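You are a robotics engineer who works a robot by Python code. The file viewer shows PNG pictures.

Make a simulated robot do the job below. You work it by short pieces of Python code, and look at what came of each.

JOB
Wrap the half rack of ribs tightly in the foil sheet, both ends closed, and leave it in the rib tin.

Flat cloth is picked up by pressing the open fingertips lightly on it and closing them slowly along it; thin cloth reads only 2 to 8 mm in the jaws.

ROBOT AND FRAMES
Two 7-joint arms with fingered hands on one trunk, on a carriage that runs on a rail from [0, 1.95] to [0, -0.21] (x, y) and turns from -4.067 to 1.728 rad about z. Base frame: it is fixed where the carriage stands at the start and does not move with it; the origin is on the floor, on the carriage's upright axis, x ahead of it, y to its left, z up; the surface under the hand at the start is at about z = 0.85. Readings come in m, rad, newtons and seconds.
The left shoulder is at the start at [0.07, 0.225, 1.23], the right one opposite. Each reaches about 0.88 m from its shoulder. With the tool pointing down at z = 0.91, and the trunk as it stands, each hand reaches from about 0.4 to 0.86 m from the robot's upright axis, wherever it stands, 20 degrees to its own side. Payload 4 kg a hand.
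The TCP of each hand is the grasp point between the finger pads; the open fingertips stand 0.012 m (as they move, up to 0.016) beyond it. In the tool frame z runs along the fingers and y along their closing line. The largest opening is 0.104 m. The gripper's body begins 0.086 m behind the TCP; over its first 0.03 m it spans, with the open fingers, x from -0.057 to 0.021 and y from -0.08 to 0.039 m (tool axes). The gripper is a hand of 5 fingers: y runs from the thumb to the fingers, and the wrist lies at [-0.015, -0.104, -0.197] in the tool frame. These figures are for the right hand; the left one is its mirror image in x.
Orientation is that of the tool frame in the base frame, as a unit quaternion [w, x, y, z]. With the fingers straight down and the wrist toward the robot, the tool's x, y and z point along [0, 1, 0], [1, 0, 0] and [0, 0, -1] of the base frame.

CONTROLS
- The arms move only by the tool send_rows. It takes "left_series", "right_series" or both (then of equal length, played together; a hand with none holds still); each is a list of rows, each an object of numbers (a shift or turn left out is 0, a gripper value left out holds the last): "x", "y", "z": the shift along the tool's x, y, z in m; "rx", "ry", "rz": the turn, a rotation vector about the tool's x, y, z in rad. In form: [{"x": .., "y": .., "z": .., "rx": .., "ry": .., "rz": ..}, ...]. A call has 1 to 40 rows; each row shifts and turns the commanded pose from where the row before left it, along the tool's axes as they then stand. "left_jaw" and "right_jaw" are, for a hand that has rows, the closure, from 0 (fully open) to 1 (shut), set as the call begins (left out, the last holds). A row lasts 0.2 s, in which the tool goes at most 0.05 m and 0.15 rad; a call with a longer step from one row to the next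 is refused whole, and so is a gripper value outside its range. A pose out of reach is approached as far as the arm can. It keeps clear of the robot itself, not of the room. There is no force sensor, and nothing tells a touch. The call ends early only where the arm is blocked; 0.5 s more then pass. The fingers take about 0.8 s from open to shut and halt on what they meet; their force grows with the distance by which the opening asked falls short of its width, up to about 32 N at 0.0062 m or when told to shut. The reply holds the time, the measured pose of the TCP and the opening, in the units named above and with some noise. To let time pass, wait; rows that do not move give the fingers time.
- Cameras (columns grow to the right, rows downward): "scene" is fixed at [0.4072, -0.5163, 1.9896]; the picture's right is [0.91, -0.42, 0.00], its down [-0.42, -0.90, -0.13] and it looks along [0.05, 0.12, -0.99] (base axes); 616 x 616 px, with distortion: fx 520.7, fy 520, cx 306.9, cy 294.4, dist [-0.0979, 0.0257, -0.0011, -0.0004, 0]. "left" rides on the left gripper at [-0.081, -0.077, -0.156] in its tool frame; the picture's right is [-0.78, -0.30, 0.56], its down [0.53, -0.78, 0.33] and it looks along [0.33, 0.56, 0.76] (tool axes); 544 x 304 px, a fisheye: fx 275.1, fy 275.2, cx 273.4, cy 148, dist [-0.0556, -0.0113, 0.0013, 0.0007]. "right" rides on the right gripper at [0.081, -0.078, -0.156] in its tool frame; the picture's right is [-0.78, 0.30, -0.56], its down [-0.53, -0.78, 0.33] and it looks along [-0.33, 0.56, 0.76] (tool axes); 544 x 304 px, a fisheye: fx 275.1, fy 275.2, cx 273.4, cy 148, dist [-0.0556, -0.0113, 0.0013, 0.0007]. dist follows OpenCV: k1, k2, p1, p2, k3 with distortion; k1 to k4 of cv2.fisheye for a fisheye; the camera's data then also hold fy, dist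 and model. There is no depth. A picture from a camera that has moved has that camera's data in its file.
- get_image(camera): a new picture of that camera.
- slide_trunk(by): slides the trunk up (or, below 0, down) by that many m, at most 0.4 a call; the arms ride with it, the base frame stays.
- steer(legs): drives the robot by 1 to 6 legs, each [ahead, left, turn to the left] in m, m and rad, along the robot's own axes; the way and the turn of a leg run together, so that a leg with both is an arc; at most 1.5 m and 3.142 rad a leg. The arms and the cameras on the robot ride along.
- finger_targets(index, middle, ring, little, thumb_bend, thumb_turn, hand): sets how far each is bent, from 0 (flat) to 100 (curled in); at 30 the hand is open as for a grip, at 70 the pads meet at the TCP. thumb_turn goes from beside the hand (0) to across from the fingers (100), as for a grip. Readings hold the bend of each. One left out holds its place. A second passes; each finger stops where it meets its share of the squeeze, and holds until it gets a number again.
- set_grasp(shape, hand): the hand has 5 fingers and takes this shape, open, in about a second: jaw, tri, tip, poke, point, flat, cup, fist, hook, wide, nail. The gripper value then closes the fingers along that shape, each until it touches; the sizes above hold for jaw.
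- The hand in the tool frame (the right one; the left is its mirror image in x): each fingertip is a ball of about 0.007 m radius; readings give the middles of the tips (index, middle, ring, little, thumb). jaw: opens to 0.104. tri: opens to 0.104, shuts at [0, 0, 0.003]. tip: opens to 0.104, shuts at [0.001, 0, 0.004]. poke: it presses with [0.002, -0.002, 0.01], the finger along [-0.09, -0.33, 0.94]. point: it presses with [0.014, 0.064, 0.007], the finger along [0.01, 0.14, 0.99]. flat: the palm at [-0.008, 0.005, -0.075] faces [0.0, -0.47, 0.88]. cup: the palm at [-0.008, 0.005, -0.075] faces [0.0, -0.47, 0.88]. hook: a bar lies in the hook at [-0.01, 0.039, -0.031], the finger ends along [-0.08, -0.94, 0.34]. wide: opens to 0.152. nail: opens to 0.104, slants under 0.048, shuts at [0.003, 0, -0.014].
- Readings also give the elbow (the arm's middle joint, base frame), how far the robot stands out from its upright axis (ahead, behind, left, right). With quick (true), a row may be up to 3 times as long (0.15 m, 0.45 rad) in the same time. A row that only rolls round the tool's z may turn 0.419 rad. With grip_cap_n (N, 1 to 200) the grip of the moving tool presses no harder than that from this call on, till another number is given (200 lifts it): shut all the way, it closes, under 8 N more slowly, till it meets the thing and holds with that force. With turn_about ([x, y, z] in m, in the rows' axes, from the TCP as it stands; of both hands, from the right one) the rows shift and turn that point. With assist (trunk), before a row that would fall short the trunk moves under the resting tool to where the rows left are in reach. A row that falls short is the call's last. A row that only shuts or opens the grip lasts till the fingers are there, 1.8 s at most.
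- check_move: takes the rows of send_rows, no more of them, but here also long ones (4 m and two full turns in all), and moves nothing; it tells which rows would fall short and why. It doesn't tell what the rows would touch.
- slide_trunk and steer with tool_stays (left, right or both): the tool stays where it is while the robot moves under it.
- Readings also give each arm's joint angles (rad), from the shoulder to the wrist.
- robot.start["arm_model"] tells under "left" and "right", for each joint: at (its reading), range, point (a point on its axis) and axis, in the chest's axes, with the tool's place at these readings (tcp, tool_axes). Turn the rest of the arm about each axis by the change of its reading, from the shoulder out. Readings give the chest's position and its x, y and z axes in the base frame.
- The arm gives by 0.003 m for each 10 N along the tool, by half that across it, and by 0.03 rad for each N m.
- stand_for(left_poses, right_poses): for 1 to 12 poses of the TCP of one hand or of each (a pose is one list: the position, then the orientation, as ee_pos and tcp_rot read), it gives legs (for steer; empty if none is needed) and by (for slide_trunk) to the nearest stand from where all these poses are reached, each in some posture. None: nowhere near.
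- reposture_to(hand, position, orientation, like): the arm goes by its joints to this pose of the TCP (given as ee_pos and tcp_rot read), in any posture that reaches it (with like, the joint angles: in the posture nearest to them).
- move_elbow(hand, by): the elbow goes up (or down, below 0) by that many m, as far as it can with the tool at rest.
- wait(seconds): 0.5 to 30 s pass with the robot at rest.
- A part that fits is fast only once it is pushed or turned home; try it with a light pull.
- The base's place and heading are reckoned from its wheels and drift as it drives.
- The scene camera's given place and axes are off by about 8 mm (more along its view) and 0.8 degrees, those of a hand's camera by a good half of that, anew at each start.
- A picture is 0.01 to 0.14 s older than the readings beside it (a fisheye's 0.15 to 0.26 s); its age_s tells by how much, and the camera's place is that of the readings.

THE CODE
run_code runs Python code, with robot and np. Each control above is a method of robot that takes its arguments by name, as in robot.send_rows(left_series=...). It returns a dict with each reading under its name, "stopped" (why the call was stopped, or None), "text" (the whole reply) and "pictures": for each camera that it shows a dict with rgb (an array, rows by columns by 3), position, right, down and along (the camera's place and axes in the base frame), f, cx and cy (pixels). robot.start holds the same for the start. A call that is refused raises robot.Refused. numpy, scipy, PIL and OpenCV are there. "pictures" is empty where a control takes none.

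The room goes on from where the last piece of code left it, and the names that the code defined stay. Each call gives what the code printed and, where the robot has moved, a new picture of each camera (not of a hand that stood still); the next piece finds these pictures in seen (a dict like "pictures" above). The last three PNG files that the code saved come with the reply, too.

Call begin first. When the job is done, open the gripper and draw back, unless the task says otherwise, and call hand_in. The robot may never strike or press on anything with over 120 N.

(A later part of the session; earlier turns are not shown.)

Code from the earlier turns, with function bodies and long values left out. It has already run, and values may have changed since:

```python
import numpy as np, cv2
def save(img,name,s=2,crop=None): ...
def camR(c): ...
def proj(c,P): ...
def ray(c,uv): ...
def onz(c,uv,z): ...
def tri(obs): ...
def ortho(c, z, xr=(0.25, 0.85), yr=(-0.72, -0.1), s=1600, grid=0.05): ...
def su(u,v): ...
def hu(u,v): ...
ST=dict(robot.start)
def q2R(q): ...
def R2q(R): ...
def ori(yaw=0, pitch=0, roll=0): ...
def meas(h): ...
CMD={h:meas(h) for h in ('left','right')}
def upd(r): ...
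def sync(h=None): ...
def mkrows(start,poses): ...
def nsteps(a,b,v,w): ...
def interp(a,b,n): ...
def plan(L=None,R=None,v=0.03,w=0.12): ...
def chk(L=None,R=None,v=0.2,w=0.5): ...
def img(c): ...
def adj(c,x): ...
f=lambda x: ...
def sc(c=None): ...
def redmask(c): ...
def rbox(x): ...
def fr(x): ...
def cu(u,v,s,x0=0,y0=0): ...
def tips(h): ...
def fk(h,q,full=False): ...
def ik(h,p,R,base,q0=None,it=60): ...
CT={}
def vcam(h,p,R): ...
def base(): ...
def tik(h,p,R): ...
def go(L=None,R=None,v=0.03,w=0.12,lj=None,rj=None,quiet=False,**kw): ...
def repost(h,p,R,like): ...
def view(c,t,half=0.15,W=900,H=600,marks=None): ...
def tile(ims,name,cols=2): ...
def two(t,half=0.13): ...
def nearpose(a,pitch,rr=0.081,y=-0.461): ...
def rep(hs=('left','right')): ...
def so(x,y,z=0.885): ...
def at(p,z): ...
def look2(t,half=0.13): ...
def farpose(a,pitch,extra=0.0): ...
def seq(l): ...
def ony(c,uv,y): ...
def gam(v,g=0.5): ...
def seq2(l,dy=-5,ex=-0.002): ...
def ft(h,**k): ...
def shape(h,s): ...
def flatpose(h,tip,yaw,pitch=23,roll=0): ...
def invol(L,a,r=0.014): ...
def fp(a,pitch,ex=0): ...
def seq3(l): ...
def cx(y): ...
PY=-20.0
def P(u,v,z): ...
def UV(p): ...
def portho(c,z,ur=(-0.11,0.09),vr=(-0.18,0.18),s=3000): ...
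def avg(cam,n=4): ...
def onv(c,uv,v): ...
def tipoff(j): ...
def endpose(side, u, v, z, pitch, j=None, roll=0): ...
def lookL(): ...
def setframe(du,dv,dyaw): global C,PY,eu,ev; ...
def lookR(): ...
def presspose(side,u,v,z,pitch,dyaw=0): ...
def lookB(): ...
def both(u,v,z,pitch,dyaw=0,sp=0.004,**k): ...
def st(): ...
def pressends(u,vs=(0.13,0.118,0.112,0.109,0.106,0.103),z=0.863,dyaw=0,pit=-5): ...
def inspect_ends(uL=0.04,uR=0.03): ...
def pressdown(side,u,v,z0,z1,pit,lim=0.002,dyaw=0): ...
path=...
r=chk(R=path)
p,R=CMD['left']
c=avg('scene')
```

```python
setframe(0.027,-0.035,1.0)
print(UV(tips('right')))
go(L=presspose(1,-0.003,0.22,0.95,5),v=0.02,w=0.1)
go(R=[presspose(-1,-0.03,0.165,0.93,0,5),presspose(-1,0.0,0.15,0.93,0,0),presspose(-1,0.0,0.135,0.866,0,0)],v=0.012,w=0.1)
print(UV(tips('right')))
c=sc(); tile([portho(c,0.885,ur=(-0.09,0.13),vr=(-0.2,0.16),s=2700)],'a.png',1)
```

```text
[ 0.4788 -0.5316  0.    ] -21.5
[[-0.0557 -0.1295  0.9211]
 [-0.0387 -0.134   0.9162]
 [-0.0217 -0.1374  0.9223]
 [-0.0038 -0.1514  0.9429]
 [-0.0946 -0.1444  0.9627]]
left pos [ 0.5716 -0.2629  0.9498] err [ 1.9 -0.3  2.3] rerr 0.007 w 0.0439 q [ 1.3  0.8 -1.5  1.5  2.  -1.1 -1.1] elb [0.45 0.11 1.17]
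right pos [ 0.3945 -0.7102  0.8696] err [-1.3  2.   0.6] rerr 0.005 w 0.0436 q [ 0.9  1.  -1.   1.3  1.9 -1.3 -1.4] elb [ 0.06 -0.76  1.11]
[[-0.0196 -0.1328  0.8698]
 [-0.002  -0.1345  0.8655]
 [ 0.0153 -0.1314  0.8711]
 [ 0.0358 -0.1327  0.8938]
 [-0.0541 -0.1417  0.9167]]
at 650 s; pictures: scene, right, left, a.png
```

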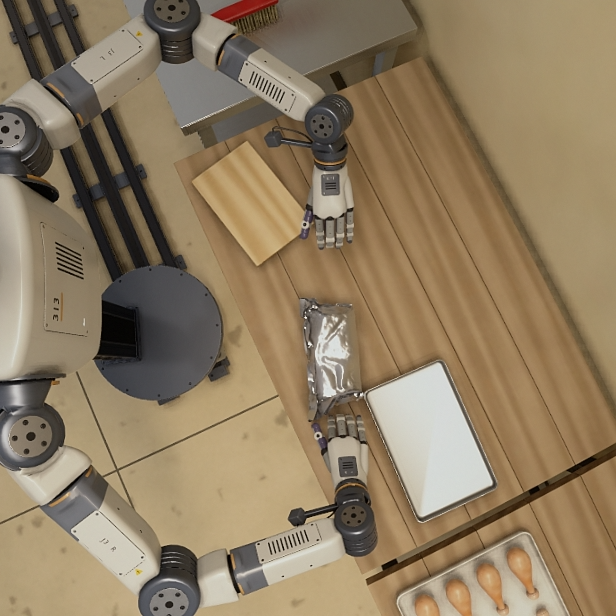

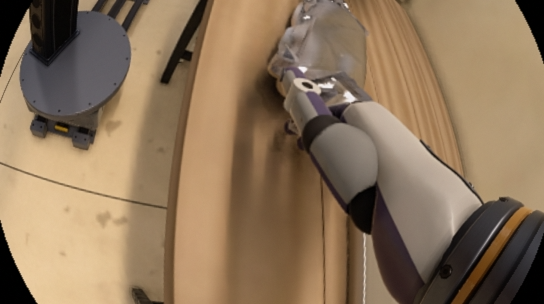

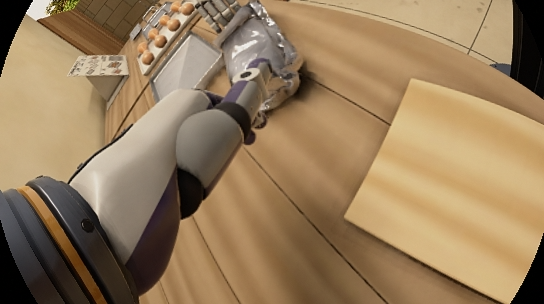

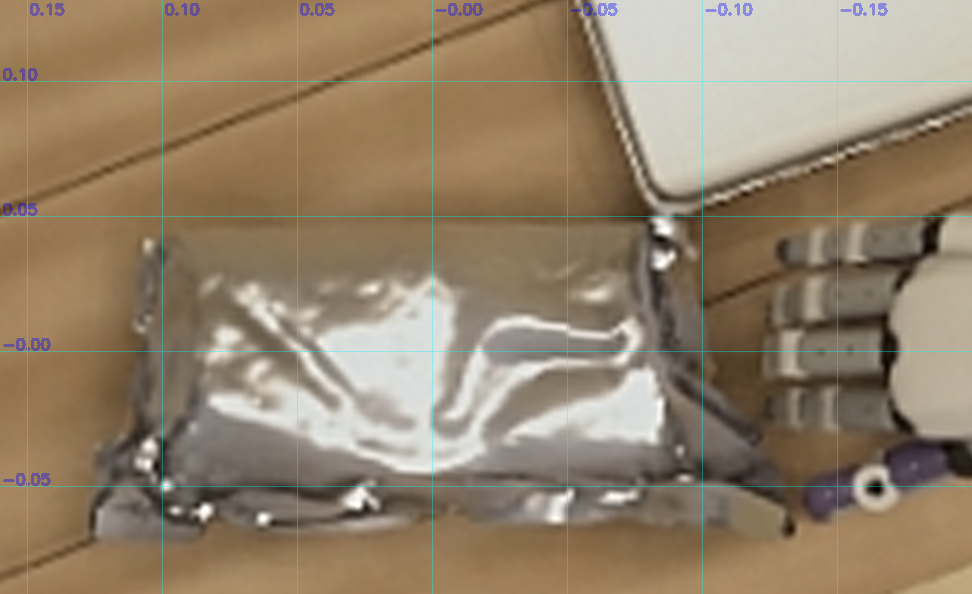

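```python
go(R=[presspose(-1,-0.002,0.11,0.866,0,0),presspose(-1,-0.008,0.06,0.866,0,0)],v=0.005)
go(R=presspose(-1,-0.008,0.09,0.868,0,0),v=0.01)
c=avg('scene'); tile([portho(c,0.885,ur=(-0.11,0.11),vr=(-0.16,0.2),s=2700)],'a.png',1)
```

```text
right pos [ 0.416  -0.6389  0.87  ] err [0.1 0.6 1. ] rerr 0.006 w 0.0436 q [ 0.9  0.9 -1.   1.4  1.8 -1.2 -1.2] elb [ 0.07 -0.74  1.1 ]
right pos [ 0.4047 -0.6665  0.8721] err [-0.2  0.9  1.1] rerr 0.006 w 0.0436 q [ 0.9  1.  -1.   1.4  1.8 -1.3 -1.3] elb [ 0.06 -0.75  1.1 ]
at 655 s; pictures: scene, right, a.png
```

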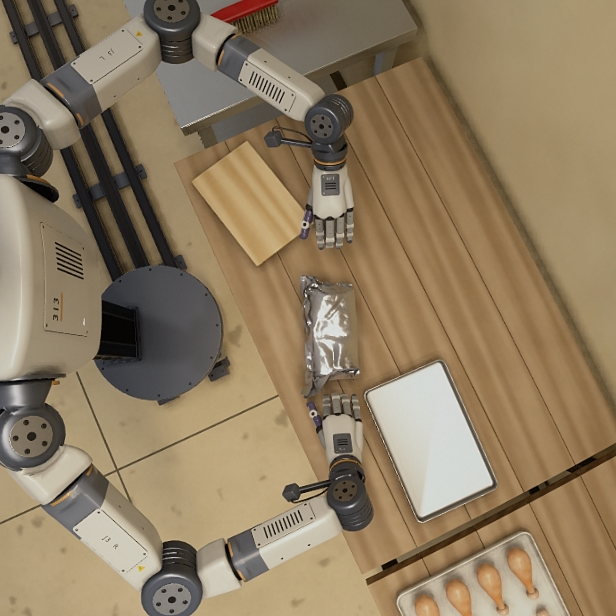

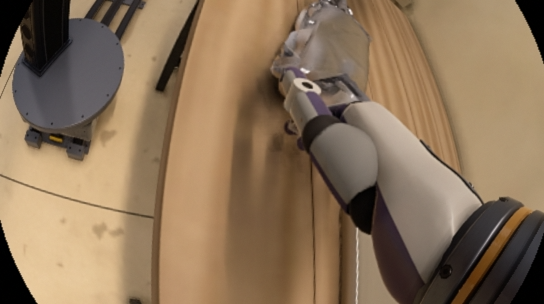

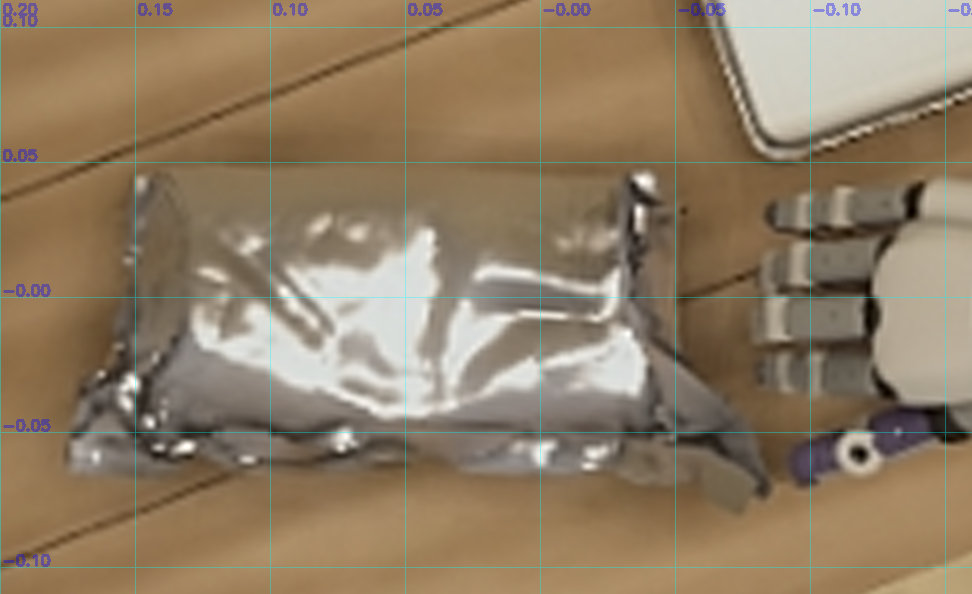

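```python
setframe(0.0,0.05,0)
# left hand: fingers along the far wall, pads toward the parcel (hand heading = PY), middle tip at v=-0.06
def sidepose(h,u,v,z,pitch,yaw=0):
    R=ori(PY+yaw,pitch); t=np.array([0.011*(1 if h=='left' else -1),0.0635,0.003]); return (P(u,v,z)-R@t,R)
lp=[(CMD['left'][0]+[0,0,0.03],None),sidepose('left',0.06,0.05,0.98,0,-40),sidepose('left',0.068,-0.045,0.95,-10,-10),sidepose('left',0.066,-0.045,0.868,-10,-10)]
r=chk(L=lp)
q=np.array(ST['left_joint angles']); cur=CMD['left']
for pp in lp:
    pp=(pp[0],pp[1] if pp[1] is not None else cur[1])
    for x in interp(cur,pp,3):
        e,q,el=ik('left',x[0],x[1],base(),q); print('%.4f'%e,np.round(q,2),np.round(el,2),UV(x[0]+x[1]@CT['left'][0]))
    cur=pp
for x in [presspose(-1,-0.10,0.128,0.868,-5,55),presspose(-1,-0.02,0.113,0.868,-5,5)]:
    print('R cam',UV(x[0]+x[1]@CT['right'][0]),'wrist',UV(x[0]+x[1]@[-0.015,-0.104,-0.197]),'thumb',UV(x[0]+x[1]@[0.041,0.056,-0.047]))
x=lp[-1]; print('L wrist',UV(x[0]+x[1]@[0.015,-0.104,-0.197]),'thumb',UV(x[0]+x[1]@[-0.041,0.056,-0.047]))
```

```text
[ 0.4971 -0.485   0.    ] -21.5
every row is in reach
left fingertips at the last pose, as now bent (base frame): [[0.534, -0.564, 0.87], [0.538, -0.549, 0.868], [0.553, -0.537, 0.873], [0.565, -0.518, 0.895], [0.516, -0.594, 0.919]]
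0.0001 [ 1.33  0.76 -1.46  1.48  2.04 -1.09 -1.09] [0.45 0.11 1.17] [[-0.0941  0.3242  1.1056]]
0.0001 [ 1.35  0.77 -1.46  1.48  2.05 -1.1  -1.08] [0.45 0.11 1.18] [[-0.0941  0.3242  1.1156]]
0.0001 [ 1.37  0.77 -1.45  1.49  2.05 -1.11 -1.06] [0.45 0.11 1.18] [[-0.0941  0.3242  1.1256]]
0.0000 [ 1.44  0.73 -1.56  1.62  1.83 -0.87 -0.57] [0.46 0.1  1.2 ] [[-0.1081  0.2433  1.1307]]
0.0000 [ 1.55  0.62 -1.71  1.7   1.49 -0.75  0.08] [0.47 0.06 1.22] [[-0.1126  0.1578  1.1351]]
0.0002 [ 1.6   0.45 -1.76  1.71  1.17 -0.85  0.69] [0.48 0.   1.24] [[-0.1065  0.0708  1.1385]]
0.0003 [ 1.6   0.29 -1.76  1.62  1.12 -0.99  0.94] [ 0.48 -0.05  1.24] [[-0.0938  0.0061  1.1372]]
0.0001 [ 1.59  0.12 -1.75  1.48  1.13 -1.11  1.11] [ 0.47 -0.11  1.23] [[-0.0772 -0.0562  1.1346]]
0.0001 [ 1.57 -0.06 -1.74  1.29  1.17 -1.22  1.24] [ 0.45 -0.16  1.23] [[-0.0573 -0.1154  1.1306]]
0.0000 [ 1.53 -0.06 -1.77  1.27  1.14 -1.19  1.25] [ 0.44 -0.17  1.21] [[-0.058  -0.1154  1.1032]]
0.0000 [ 1.49 -0.07 -1.8   1.25  1.1  -1.15  1.27] [ 0.44 -0.17  1.2 ] [[-0.0587 -0.1154  1.0759]]
0.0000 [ 1.44 -0.09 -1.83  1.22  1.07 -1.12  1.28] [ 0.44 -0.17  1.18] [[-0.0593 -0.1154  1.0486]]
R cam [[-0.2578 -0.1246  1.0397]] wrist [[-0.2201 -0.217   1.0818]] thumb [[-0.1324 -0.0872  0.9185]]
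R cam [[-0.124  -0.2317  1.0397]] wrist [[-0.029  -0.2622  1.0818]] thumb [[-0.0721 -0.1116  0.9185]]
L wrist [[-0.0616 -0.0184  1.094 ]] thumb [[ 0.0582 -0.0964  0.9185]]
at 655 s; pictures: scene
```

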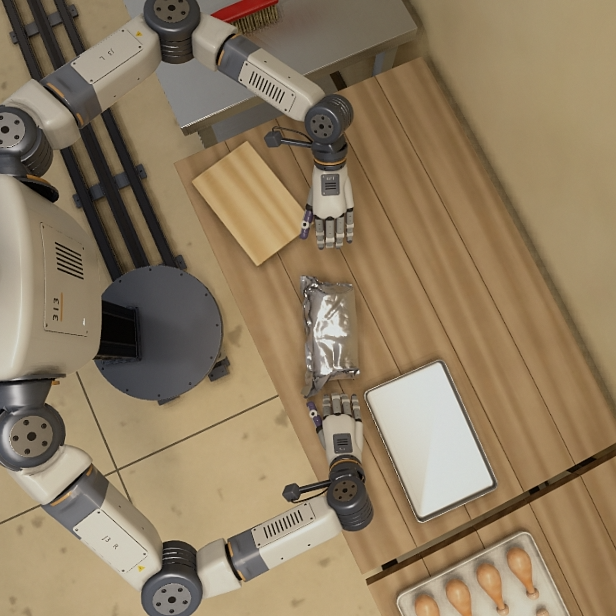

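```python
go(R=[presspose(-1,-0.02,0.175,0.875,0,5),presspose(-1,-0.105,0.165,0.88,-5,50),presspose(-1,-0.105,0.128,0.870,-5,50)],v=0.015,w=0.1)
go(L=lp[:3],v=0.025,w=0.1); go(L=lp[3],v=0.012)
print(UV(tips('left')))
go(L=sidepose('left',0.058,-0.045,0.868,-10,-5),v=0.004)
print(UV(tips('left')))
tile([portho(sc(),0.885,s=1900),view(img('right'),P(-0.04,-0.11,0.88),0.1,684,380),view(img('left'),P(-0.02,-0.09,0.88),0.1,684,380)],'a.png',2)
```

```text
right pos [ 0.2882 -0.5741  0.8799] err [-1.1  1.1  1.4] rerr 0.006 w 0.0436 q [ 0.6  1.4 -1.   2.3  0.9 -0.8  0.3] elb [-0.06 -0.77  1.16]
left pos [ 0.4849 -0.5289  0.9639] err [-0.4 -0.1 -0.1] rerr 0.009 w 0.0439 q [ 1.6 -0.1 -1.7  1.3  1.1 -1.3  1.2] elb [ 0.45 -0.16  1.22]
left pos [ 0.4835 -0.5275  0.8832] err [0.1 0.6 1.2] rerr 0.006 w 0.0439 q [ 1.3 -0.1 -1.6  1.2  0.9 -1.3  1.2] elb [ 0.43 -0.16  1.14]
[[ 0.0641 -0.0607  0.8704]
 [ 0.0617 -0.0442  0.8684]
 [ 0.0724 -0.0283  0.8735]
 [ 0.0748 -0.0064  0.8956]
 [ 0.0586 -0.0955  0.9196]]
left pos [ 0.4743 -0.5279  0.8829] err [0.1 2.4 0.9] rerr 0.006 w 0.0439 q [ 1.3 -0.1 -1.6  1.2  0.9 -1.3  1.3] elb [ 0.43 -0.17  1.14]
[[ 0.0568 -0.0593  0.8699]
 [ 0.053  -0.043   0.8679]
 [ 0.0623 -0.0263  0.8729]
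 [ 0.063  -0.0042  0.895 ]
 [ 0.0544 -0.0944  0.9192]]
at 665 s; pictures: scene, right, left, a.png
```

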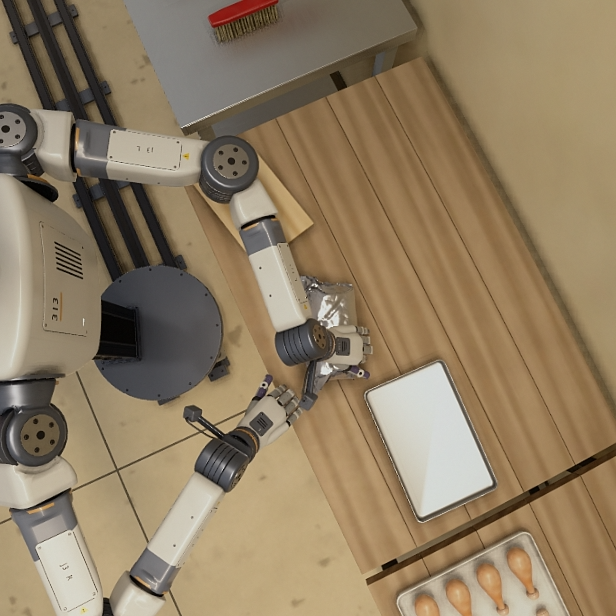

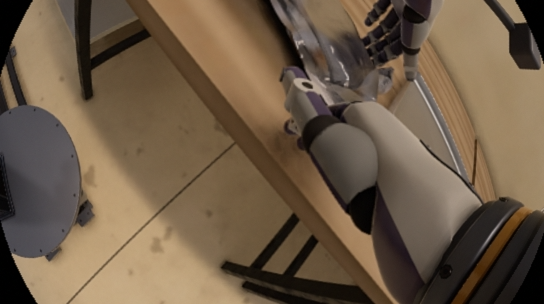

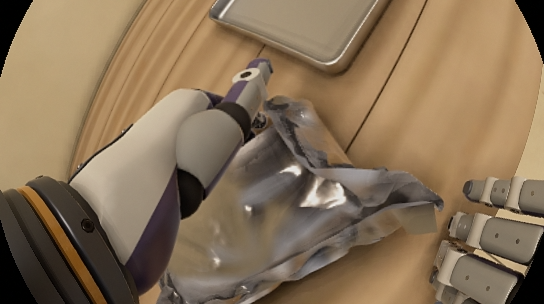

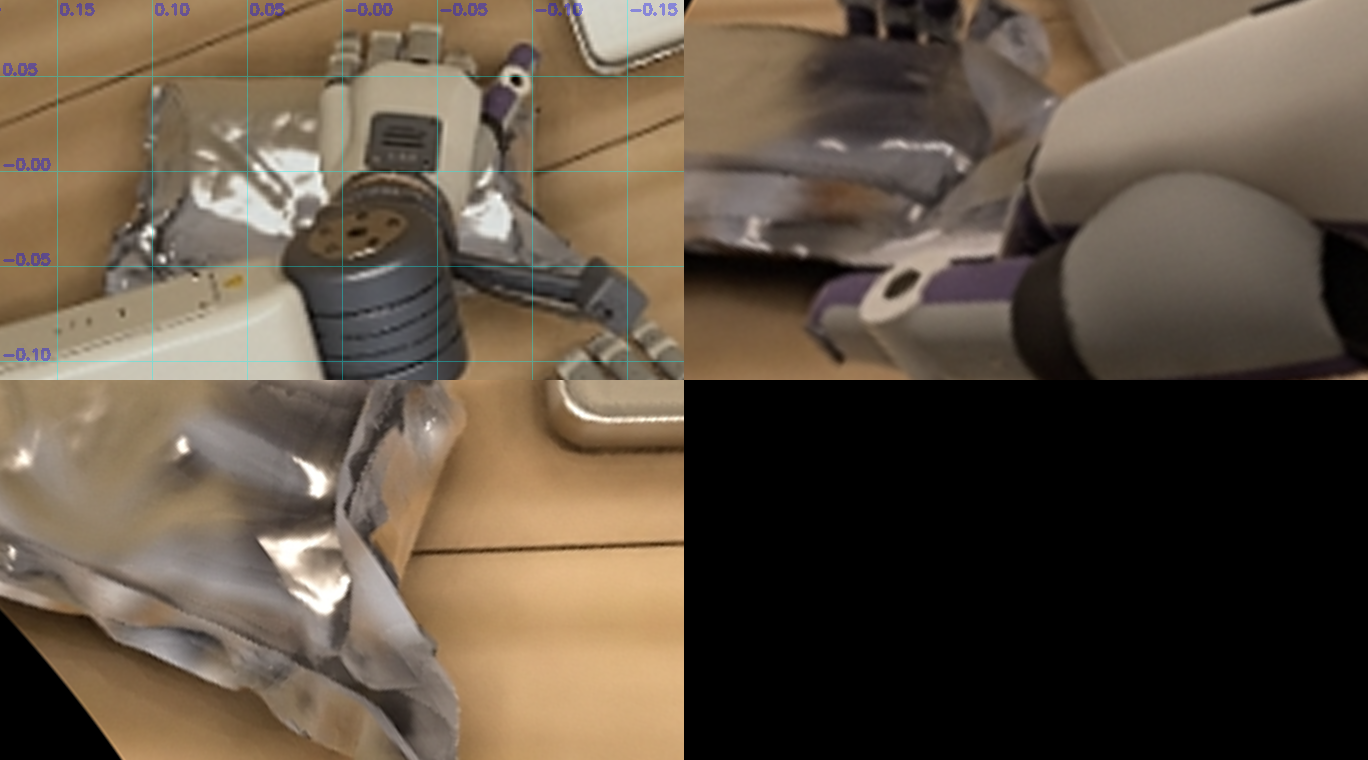

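```python
ims=[]
def lk(): return view(img('left'),P(-0.03,-0.09,0.88),0.1,684,500)
for p in [presspose(-1,-0.075,0.124,0.870,-5,50),presspose(-1,-0.055,0.122,0.870,-5,45),presspose(-1,-0.035,0.120,0.870,-5,30),presspose(-1,-0.02,0.116,0.870,-5,10)]:
    go(R=p,v=0.005,w=0.06); ims.append(lk())
tile(ims,'a.png',2)
```

```text
right pos [ 0.3178 -0.5816  0.8791] err [-0.9  0.9  0.6] rerr 0.006 w 0.0436 q [ 0.7  1.3 -1.1  2.2  1.  -0.9  0.3] elb [-0.04 -0.77  1.15]
right pos [ 0.3371 -0.5926  0.88  ] err [-2.   0.8  1.5] rerr 0.004 w 0.0436 q [ 0.7  1.2 -1.1  2.1  1.1 -0.9  0.1] elb [-0.02 -0.77  1.14]
right pos [ 0.3632 -0.6148  0.8781] err [-1.2 -0.3 -0.4] rerr 0.005 w 0.0436 q [ 0.8  1.2 -1.1  1.9  1.4 -0.9 -0.4] elb [-0.01 -0.77  1.13]
right pos [ 0.392  -0.6323  0.8788] err [-1.7  1.3  0.3] rerr 0.008 w 0.0436 q [ 0.9  1.  -1.   1.6  1.7 -1.1 -0.9] elb [ 0.04 -0.76  1.11]
at 672 s; pictures: scene, right, a.png
```

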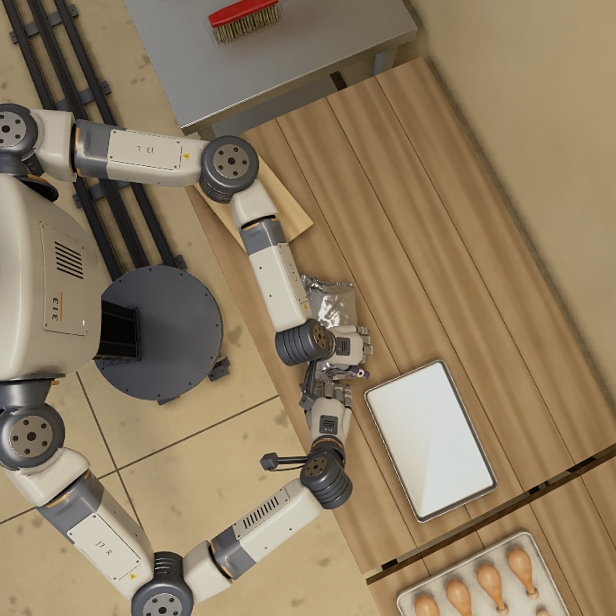

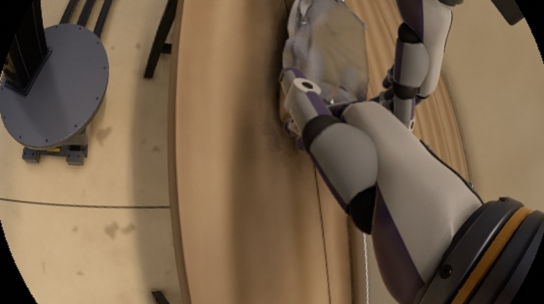

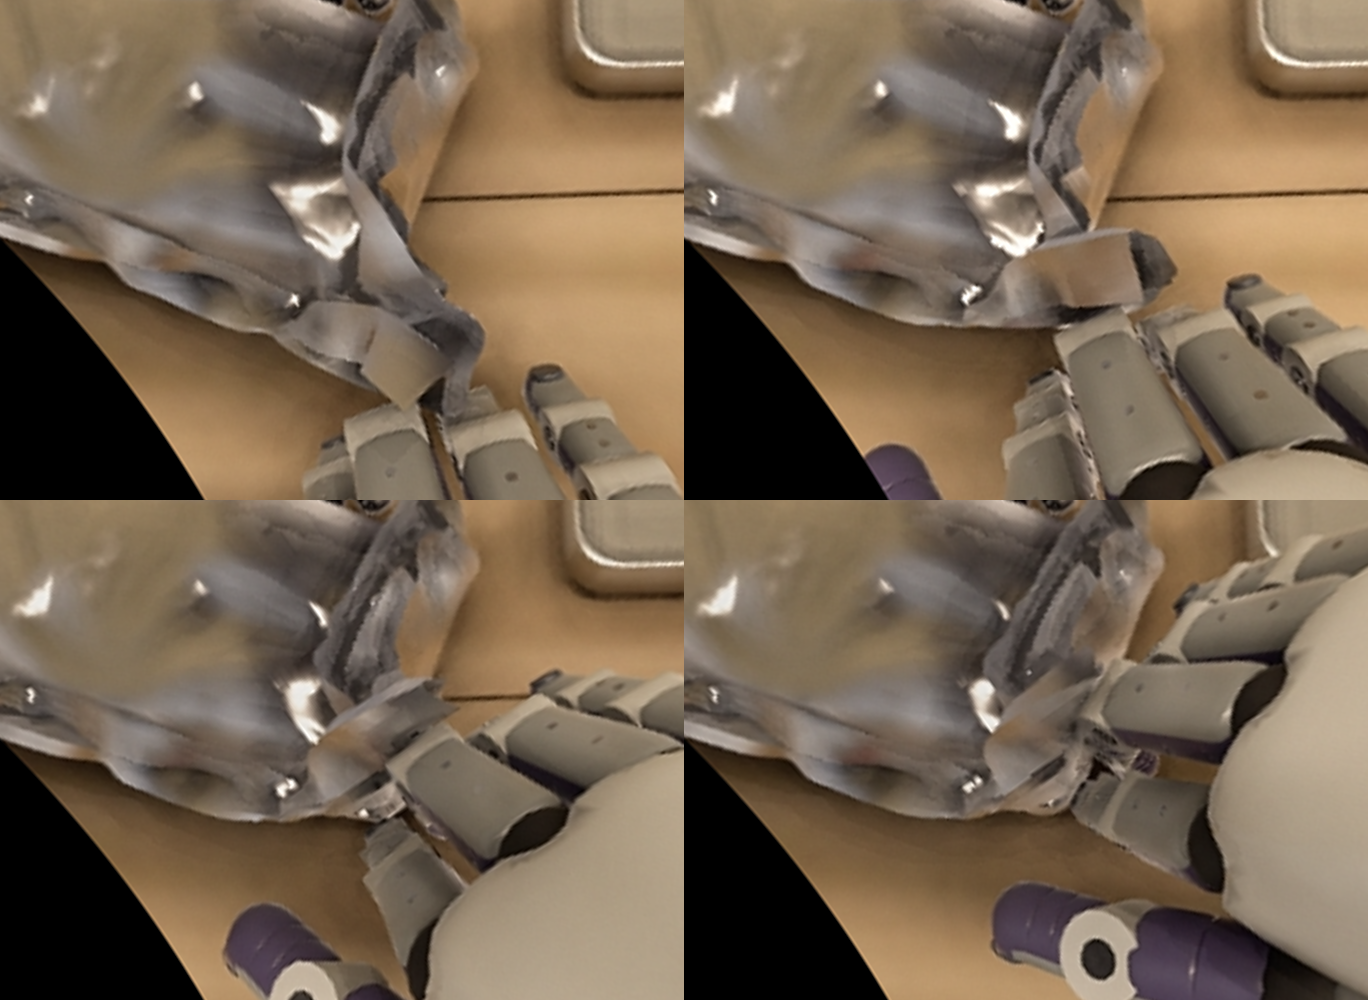

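```python
go(R=presspose(-1,-0.015,0.113,0.872,-15,0),v=0.003,w=0.05); a=lk()
go(R=presspose(-1,-0.015,0.16,0.875,-5,0),v=0.008,w=0.06); b=lk()
go(L=sidepose('left',0.066,-0.045,0.868,-10,-5),v=0.005)
go(L=sidepose('left',0.068,-0.045,0.95,-10,-10),v=0.015)
go(L=[sidepose('left',0.05,0.06,0.98,0,-40),presspose(1,-0.03,0.19,0.95,-5,20)],v=0.025,w=0.1)
tile([a,b,portho(avg('scene'),0.885,s=1900)],'a.png',2)
```

```text
right pos [ 0.409  -0.6361  0.8924] err [-0.3  0.9  1.1] rerr 0.005 w 0.0436 q [ 1.   0.9 -1.1  1.6  1.6 -1.3 -1. ] elb [ 0.09 -0.75  1.12]
right pos [ 0.3911 -0.6817  0.8843] err [-0.1  1.3  0.8] rerr 0.003 w 0.0436 q [ 0.9  1.  -1.   1.5  1.8 -1.3 -1.3] elb [ 0.06 -0.76  1.12]
left pos [ 0.4824 -0.5334  0.8839] err [ 0.8 -0.1  1.9] rerr 0.006 w 0.0439 q [ 1.3 -0.1 -1.6  1.2  0.9 -1.3  1.3] elb [ 0.43 -0.17  1.13]
left pos [ 0.485  -0.5286  0.9654] err [-0.3  0.2  1.4] rerr 0.007 w 0.0439 q [ 1.4 -0.  -1.5  1.3  1.  -1.4  1.2] elb [ 0.44 -0.16  1.18]
left pos [ 0.5278 -0.234   0.9604] err [-1.7  0.   1.9] rerr 0.008 w 0.0439 q [ 1.4  0.9 -1.5  1.8  1.6 -1.  -0.4] elb [0.43 0.15 1.18]
at 681 s; pictures: scene, right, left, a.png
```

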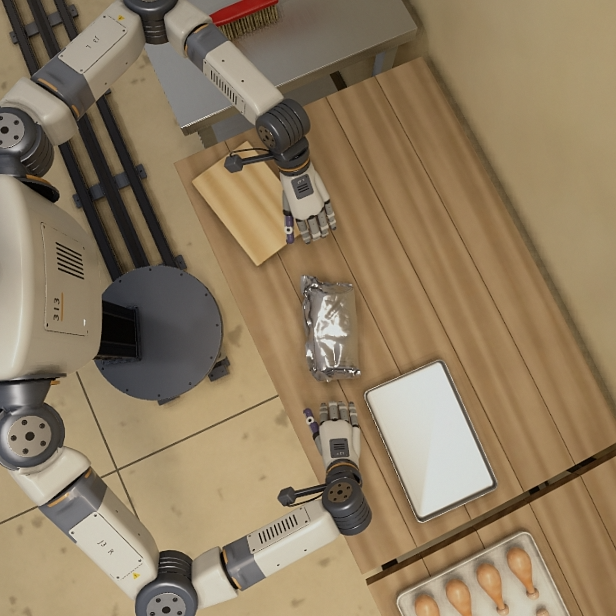

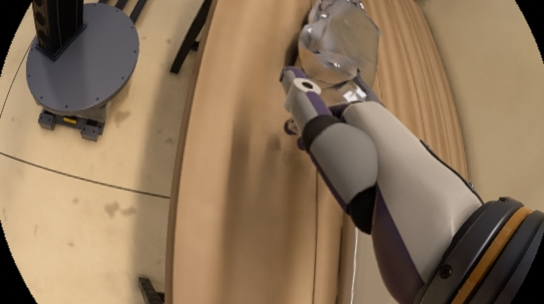

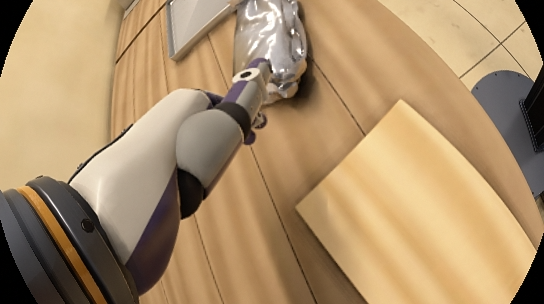

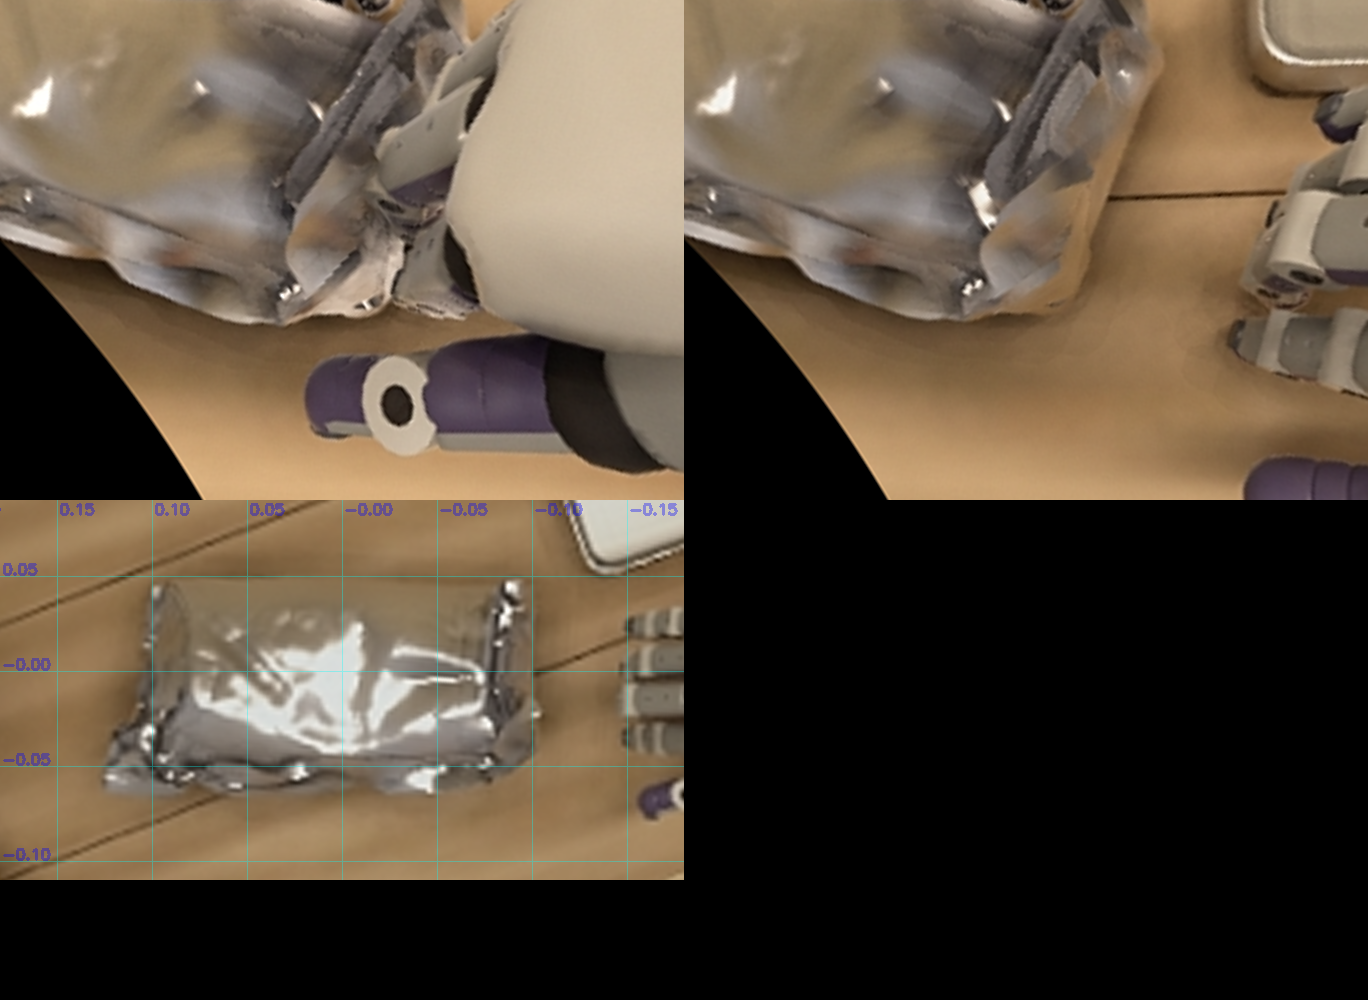

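```python
lp=[presspose(1,-0.102,0.124,0.94,-5,50),presspose(1,-0.102,0.124,0.872,-5,50)]
rp=[(CMD['right'][0]+[0,0,0.07],None),sidepose('right',0.05,-0.05,0.97,0,40),sidepose('right',0.068,0.045,0.95,-10,10),sidepose('right',0.068,0.045,0.868,-10,10),sidepose('right',0.058,0.045,0.868,-10,5)]
r=chk(L=lp); r2=chk(R=rp)
if 'every row' in r['text'] and 'every row' in r2['text']:
    go(L=lp[0],v=0.02,w=0.1); go(L=lp[1],v=0.012)
    go(R=rp[:3],v=0.025,w=0.1); go(R=rp[3],v=0.012); go(R=rp[4],v=0.004)
    print(UV(tips('left')),UV(tips('right')))
    def lk(): return view(img('right'),P(-0.03,0.09,0.88),0.1,684,500)
    tile([lk()],'a.png',1)
```

```text
every row is in reach
left fingertips at the last pose, as now bent (base frame): [[0.433, -0.34, 0.876], [0.445, -0.328, 0.874], [0.464, -0.326, 0.879], [0.482, -0.313, 0.901], [0.401, -0.353, 0.925]]
every row is in reach
right fingertips at the last pose, as now bent (base frame): [[0.573, -0.446, 0.873], [0.566, -0.463, 0.869], [0.564, -0.48, 0.873], [0.561, -0.501, 0.896], [0.582, -0.414, 0.921]]
left pos [ 0.4089 -0.2822  0.9501] err [ 1.  -0.   1.6] rerr 0.008 w 0.0439 q [ 1.3  0.8 -1.5  2.3  0.9 -1.2  0.8] elb [0.45 0.11 1.16]
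left pos [ 0.4073 -0.2828  0.8814] err [-0.6 -0.6  0.9] rerr 0.008 w 0.0439 q [ 1.1  0.8 -1.6  2.2  0.7 -1.1  0.8] elb [0.43 0.11 1.12]
right pos [ 0.5176 -0.4429  0.9639] err [-0.7  2.1 -0.1] rerr 0.005 w 0.0436 q [ 1.1  0.4 -1.2  1.7  0.8 -1.6  1. ] elb [ 0.22 -0.66  1.11]
right pos [ 0.5159 -0.4424  0.884 ] err [-2.4  2.6  2. ] rerr 0.004 w 0.0436 q [ 1.   0.4 -1.2  1.7  0.7 -1.4  1. ] elb [ 0.21 -0.66  1.07]
right pos [ 0.5103 -0.4346  0.8857] err [-0.9  1.7  3.7] rerr 0.007 w 0.0436 q [ 1.   0.4 -1.2  1.7  0.7 -1.5  1.1] elb [ 0.21 -0.65  1.07]
[[-0.1126  0.1096  0.8743]
 [-0.1062  0.125   0.8718]
 [-0.0893  0.1336  0.8775]
 [-0.0775  0.1525  0.8994]
 [-0.1382  0.0852  0.9235]] [[0.0562 0.0642 0.8746]
 [0.0565 0.0465 0.8707]
 [0.0607 0.0297 0.8753]
 [0.0655 0.0093 0.898 ]
 [0.0526 0.0983 0.9224]]
at 692 s; pictures: scene, right, left, a.png
```

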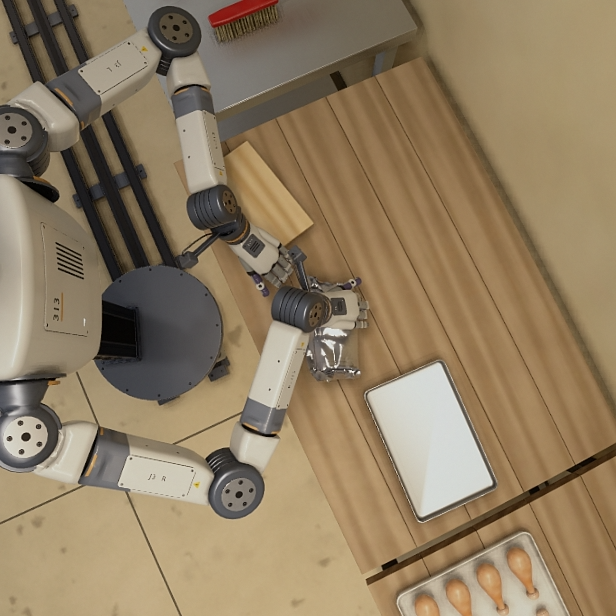

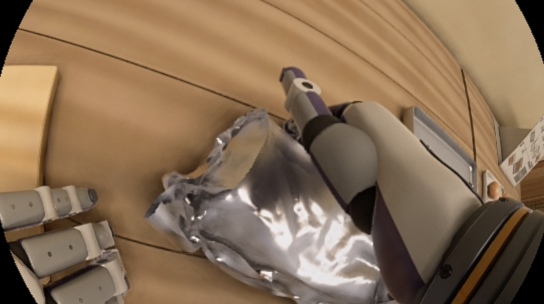

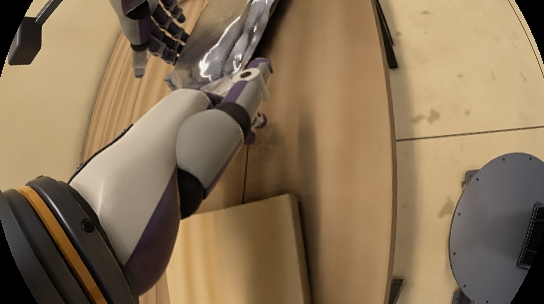

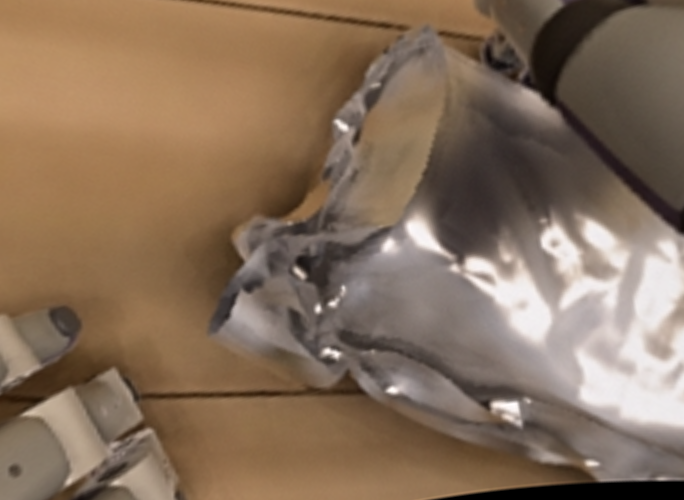

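```python
ims=[]
for p in [presspose(1,-0.075,0.122,0.869,-5,50),presspose(1,-0.055,0.121,0.869,-5,45),presspose(1,-0.035,0.119,0.869,-5,30),presspose(1,-0.02,0.116,0.869,-5,10)]:
    go(L=p,v=0.005,w=0.06); ims.append(lk())
tile(ims,'a.png',2)
```

```text
left pos [ 0.4311 -0.2927  0.8791] err [-1.2  1.2  1.6] rerr 0.008 w 0.0439 q [ 1.2  0.7 -1.6  2.1  0.8 -1.1  0.8] elb [0.44 0.11 1.13]
left pos [ 0.4546 -0.2966  0.881 ] err [-0.5  2.3  3.5] rerr 0.009 w 0.0439 q [ 1.2  0.7 -1.6  2.   0.9 -1.   0.6] elb [0.44 0.1  1.13]
left pos [ 0.4897 -0.2996  0.8789] err [1.7 1.2 1.4] rerr 0.010 w 0.0439 q [ 1.3  0.7 -1.7  1.9  1.2 -0.8  0.1] elb [0.45 0.1  1.15]
left pos [ 0.5218 -0.3051  0.8792] err [-1.   0.8  1.7] rerr 0.007 w 0.0439 q [ 1.3  0.7 -1.6  1.6  1.6 -0.9 -0.6] elb [0.46 0.07 1.15]
at 699 s; pictures: scene, left, a.png
```

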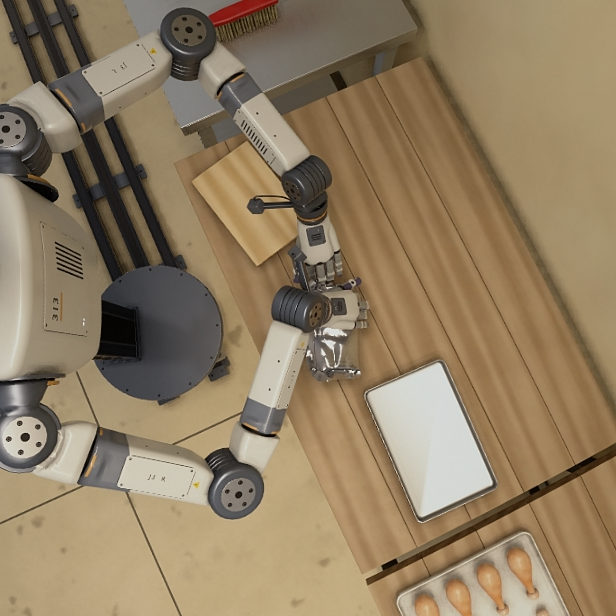

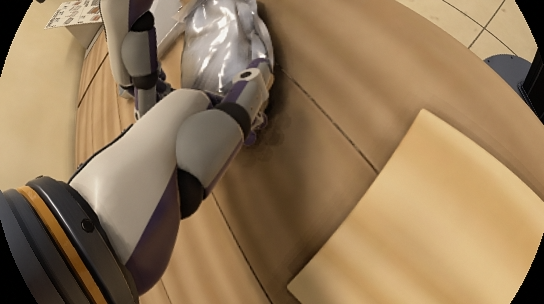

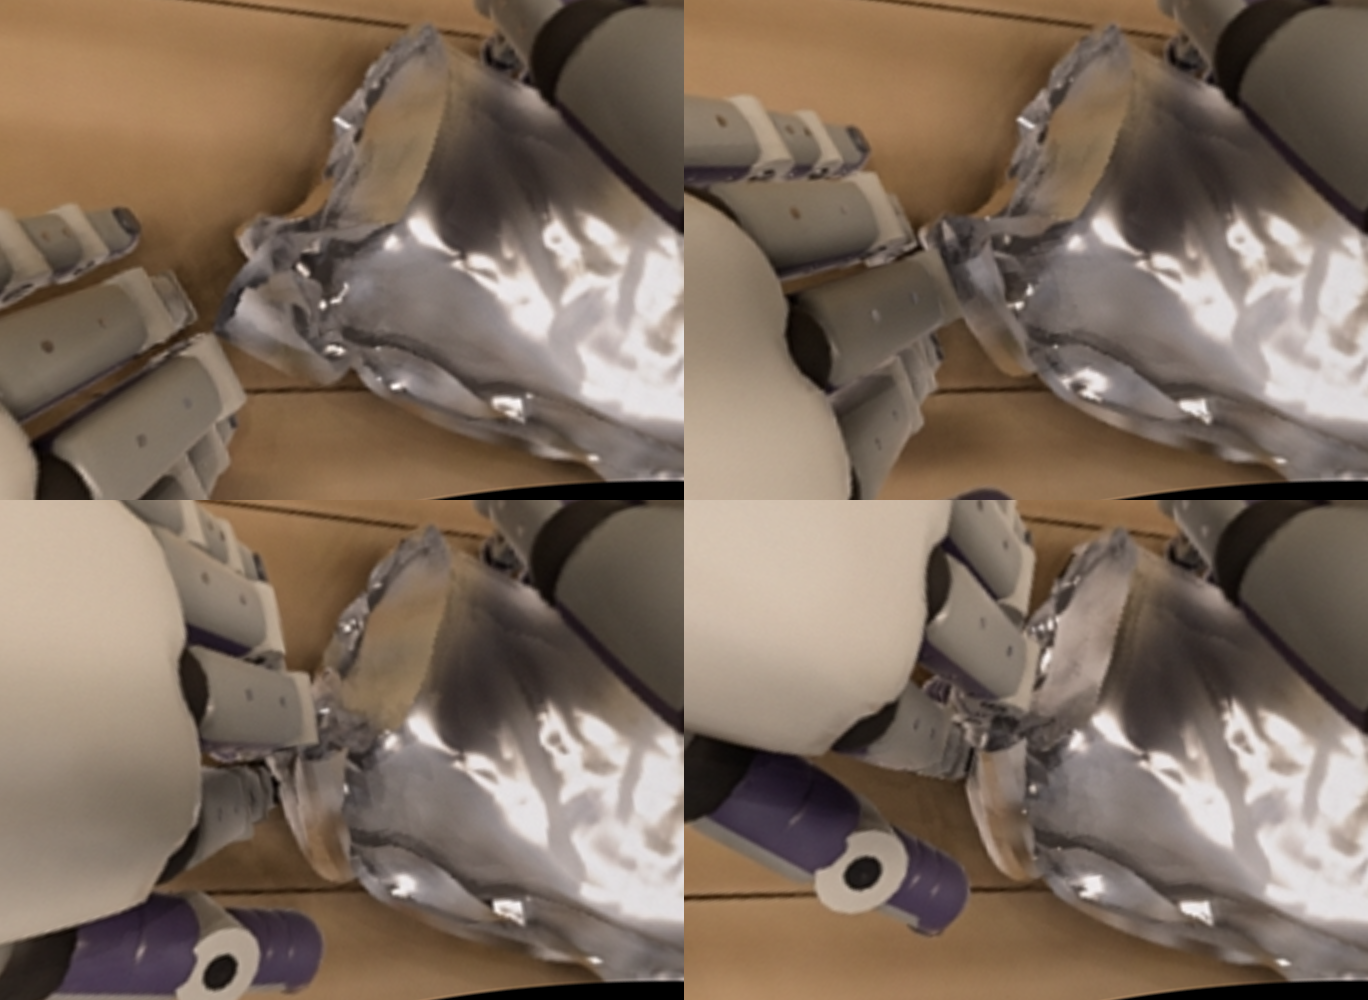

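```python
go(L=presspose(1,-0.02,0.16,0.872,-5,0),v=0.008,w=0.06); a=lk()
go(R=sidepose('right',0.068,0.045,0.868,-10,10),v=0.005,quiet=True)
go(R=sidepose('right',0.068,0.045,0.95,-10,10),v=0.015,quiet=True)
go(R=[sidepose('right',0.05,-0.05,0.97,0,40),presspose(-1,-0.025,0.16,0.95,-5)],v=0.025,w=0.1)
b=portho(sc(),0.885,s=1900)
vv=pressends(-0.026,vs=(0.13,0.12,0.115,0.112,0.109,0.106),z=0.865)
tile([a,b,portho(sc(),0.885,s=1900)],'a.png',2)
```

```text
left pos [ 0.5507 -0.2657  0.8839] err [0.7 0.5 3.4] rerr 0.003 w 0.0439 q [ 1.3  0.7 -1.5  1.5  1.8 -1.  -0.9] elb [0.45 0.09 1.15]
right pos [ 0.3827 -0.6797  0.9613] err [ 0.8 -0.4  2.8] rerr 0.010 w 0.0436 q [ 1.   1.1 -1.   1.6  1.8 -1.4 -1.2] elb [ 0.05 -0.77  1.15]
0.13 L [0.1312 0.1353 0.128 ] 0.8650686172419619 R [-0.1279 -0.1289 -0.1265] 0.865598133560017 span 0.2641 [26.0, 30.0, 26.0] [26.0, 28.0, 26.0]
0.12 L [0.1217 0.1258 0.1185] 0.8660686172419619 R [-0.1181 -0.119  -0.1167] 0.866898133560017 span 0.2448 [26.0, 30.0, 26.0] [26.0, 28.0, 26.0]
0.115 L [0.1156 0.1197 0.1125] 0.865968617241962 R [-0.1119 -0.1129 -0.1106] 0.865598133560017 span 0.2326 [26.0, 30.0, 26.0] [26.0, 28.0, 26.0]
0.112 L [0.1122 0.1167 0.109 ] 0.8658078188967168 R [-0.1098 -0.1125 -0.1084] 0.864842482986224 span 0.2292 [26.0, 30.0, 26.0] [26.0, 28.0, 26.0]
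0.109 L [0.1093 0.1138 0.1068] 0.8645894605941861 R [-0.1071 -0.1098 -0.1057] 0.8660030197163715 span 0.2236 [26.0, 30.0, 26.0] [26.0, 29.0, 26.0]
0.106 L [0.1078 0.1122 0.1056] 0.864716328000144 R [-0.1033 -0.1071 -0.1033] 0.8657004835042662 span 0.2193 [27.0, 30.0, 26.0] [26.0, 29.0, 27.0]
at 715 s; pictures: scene, right, left, a.png
```

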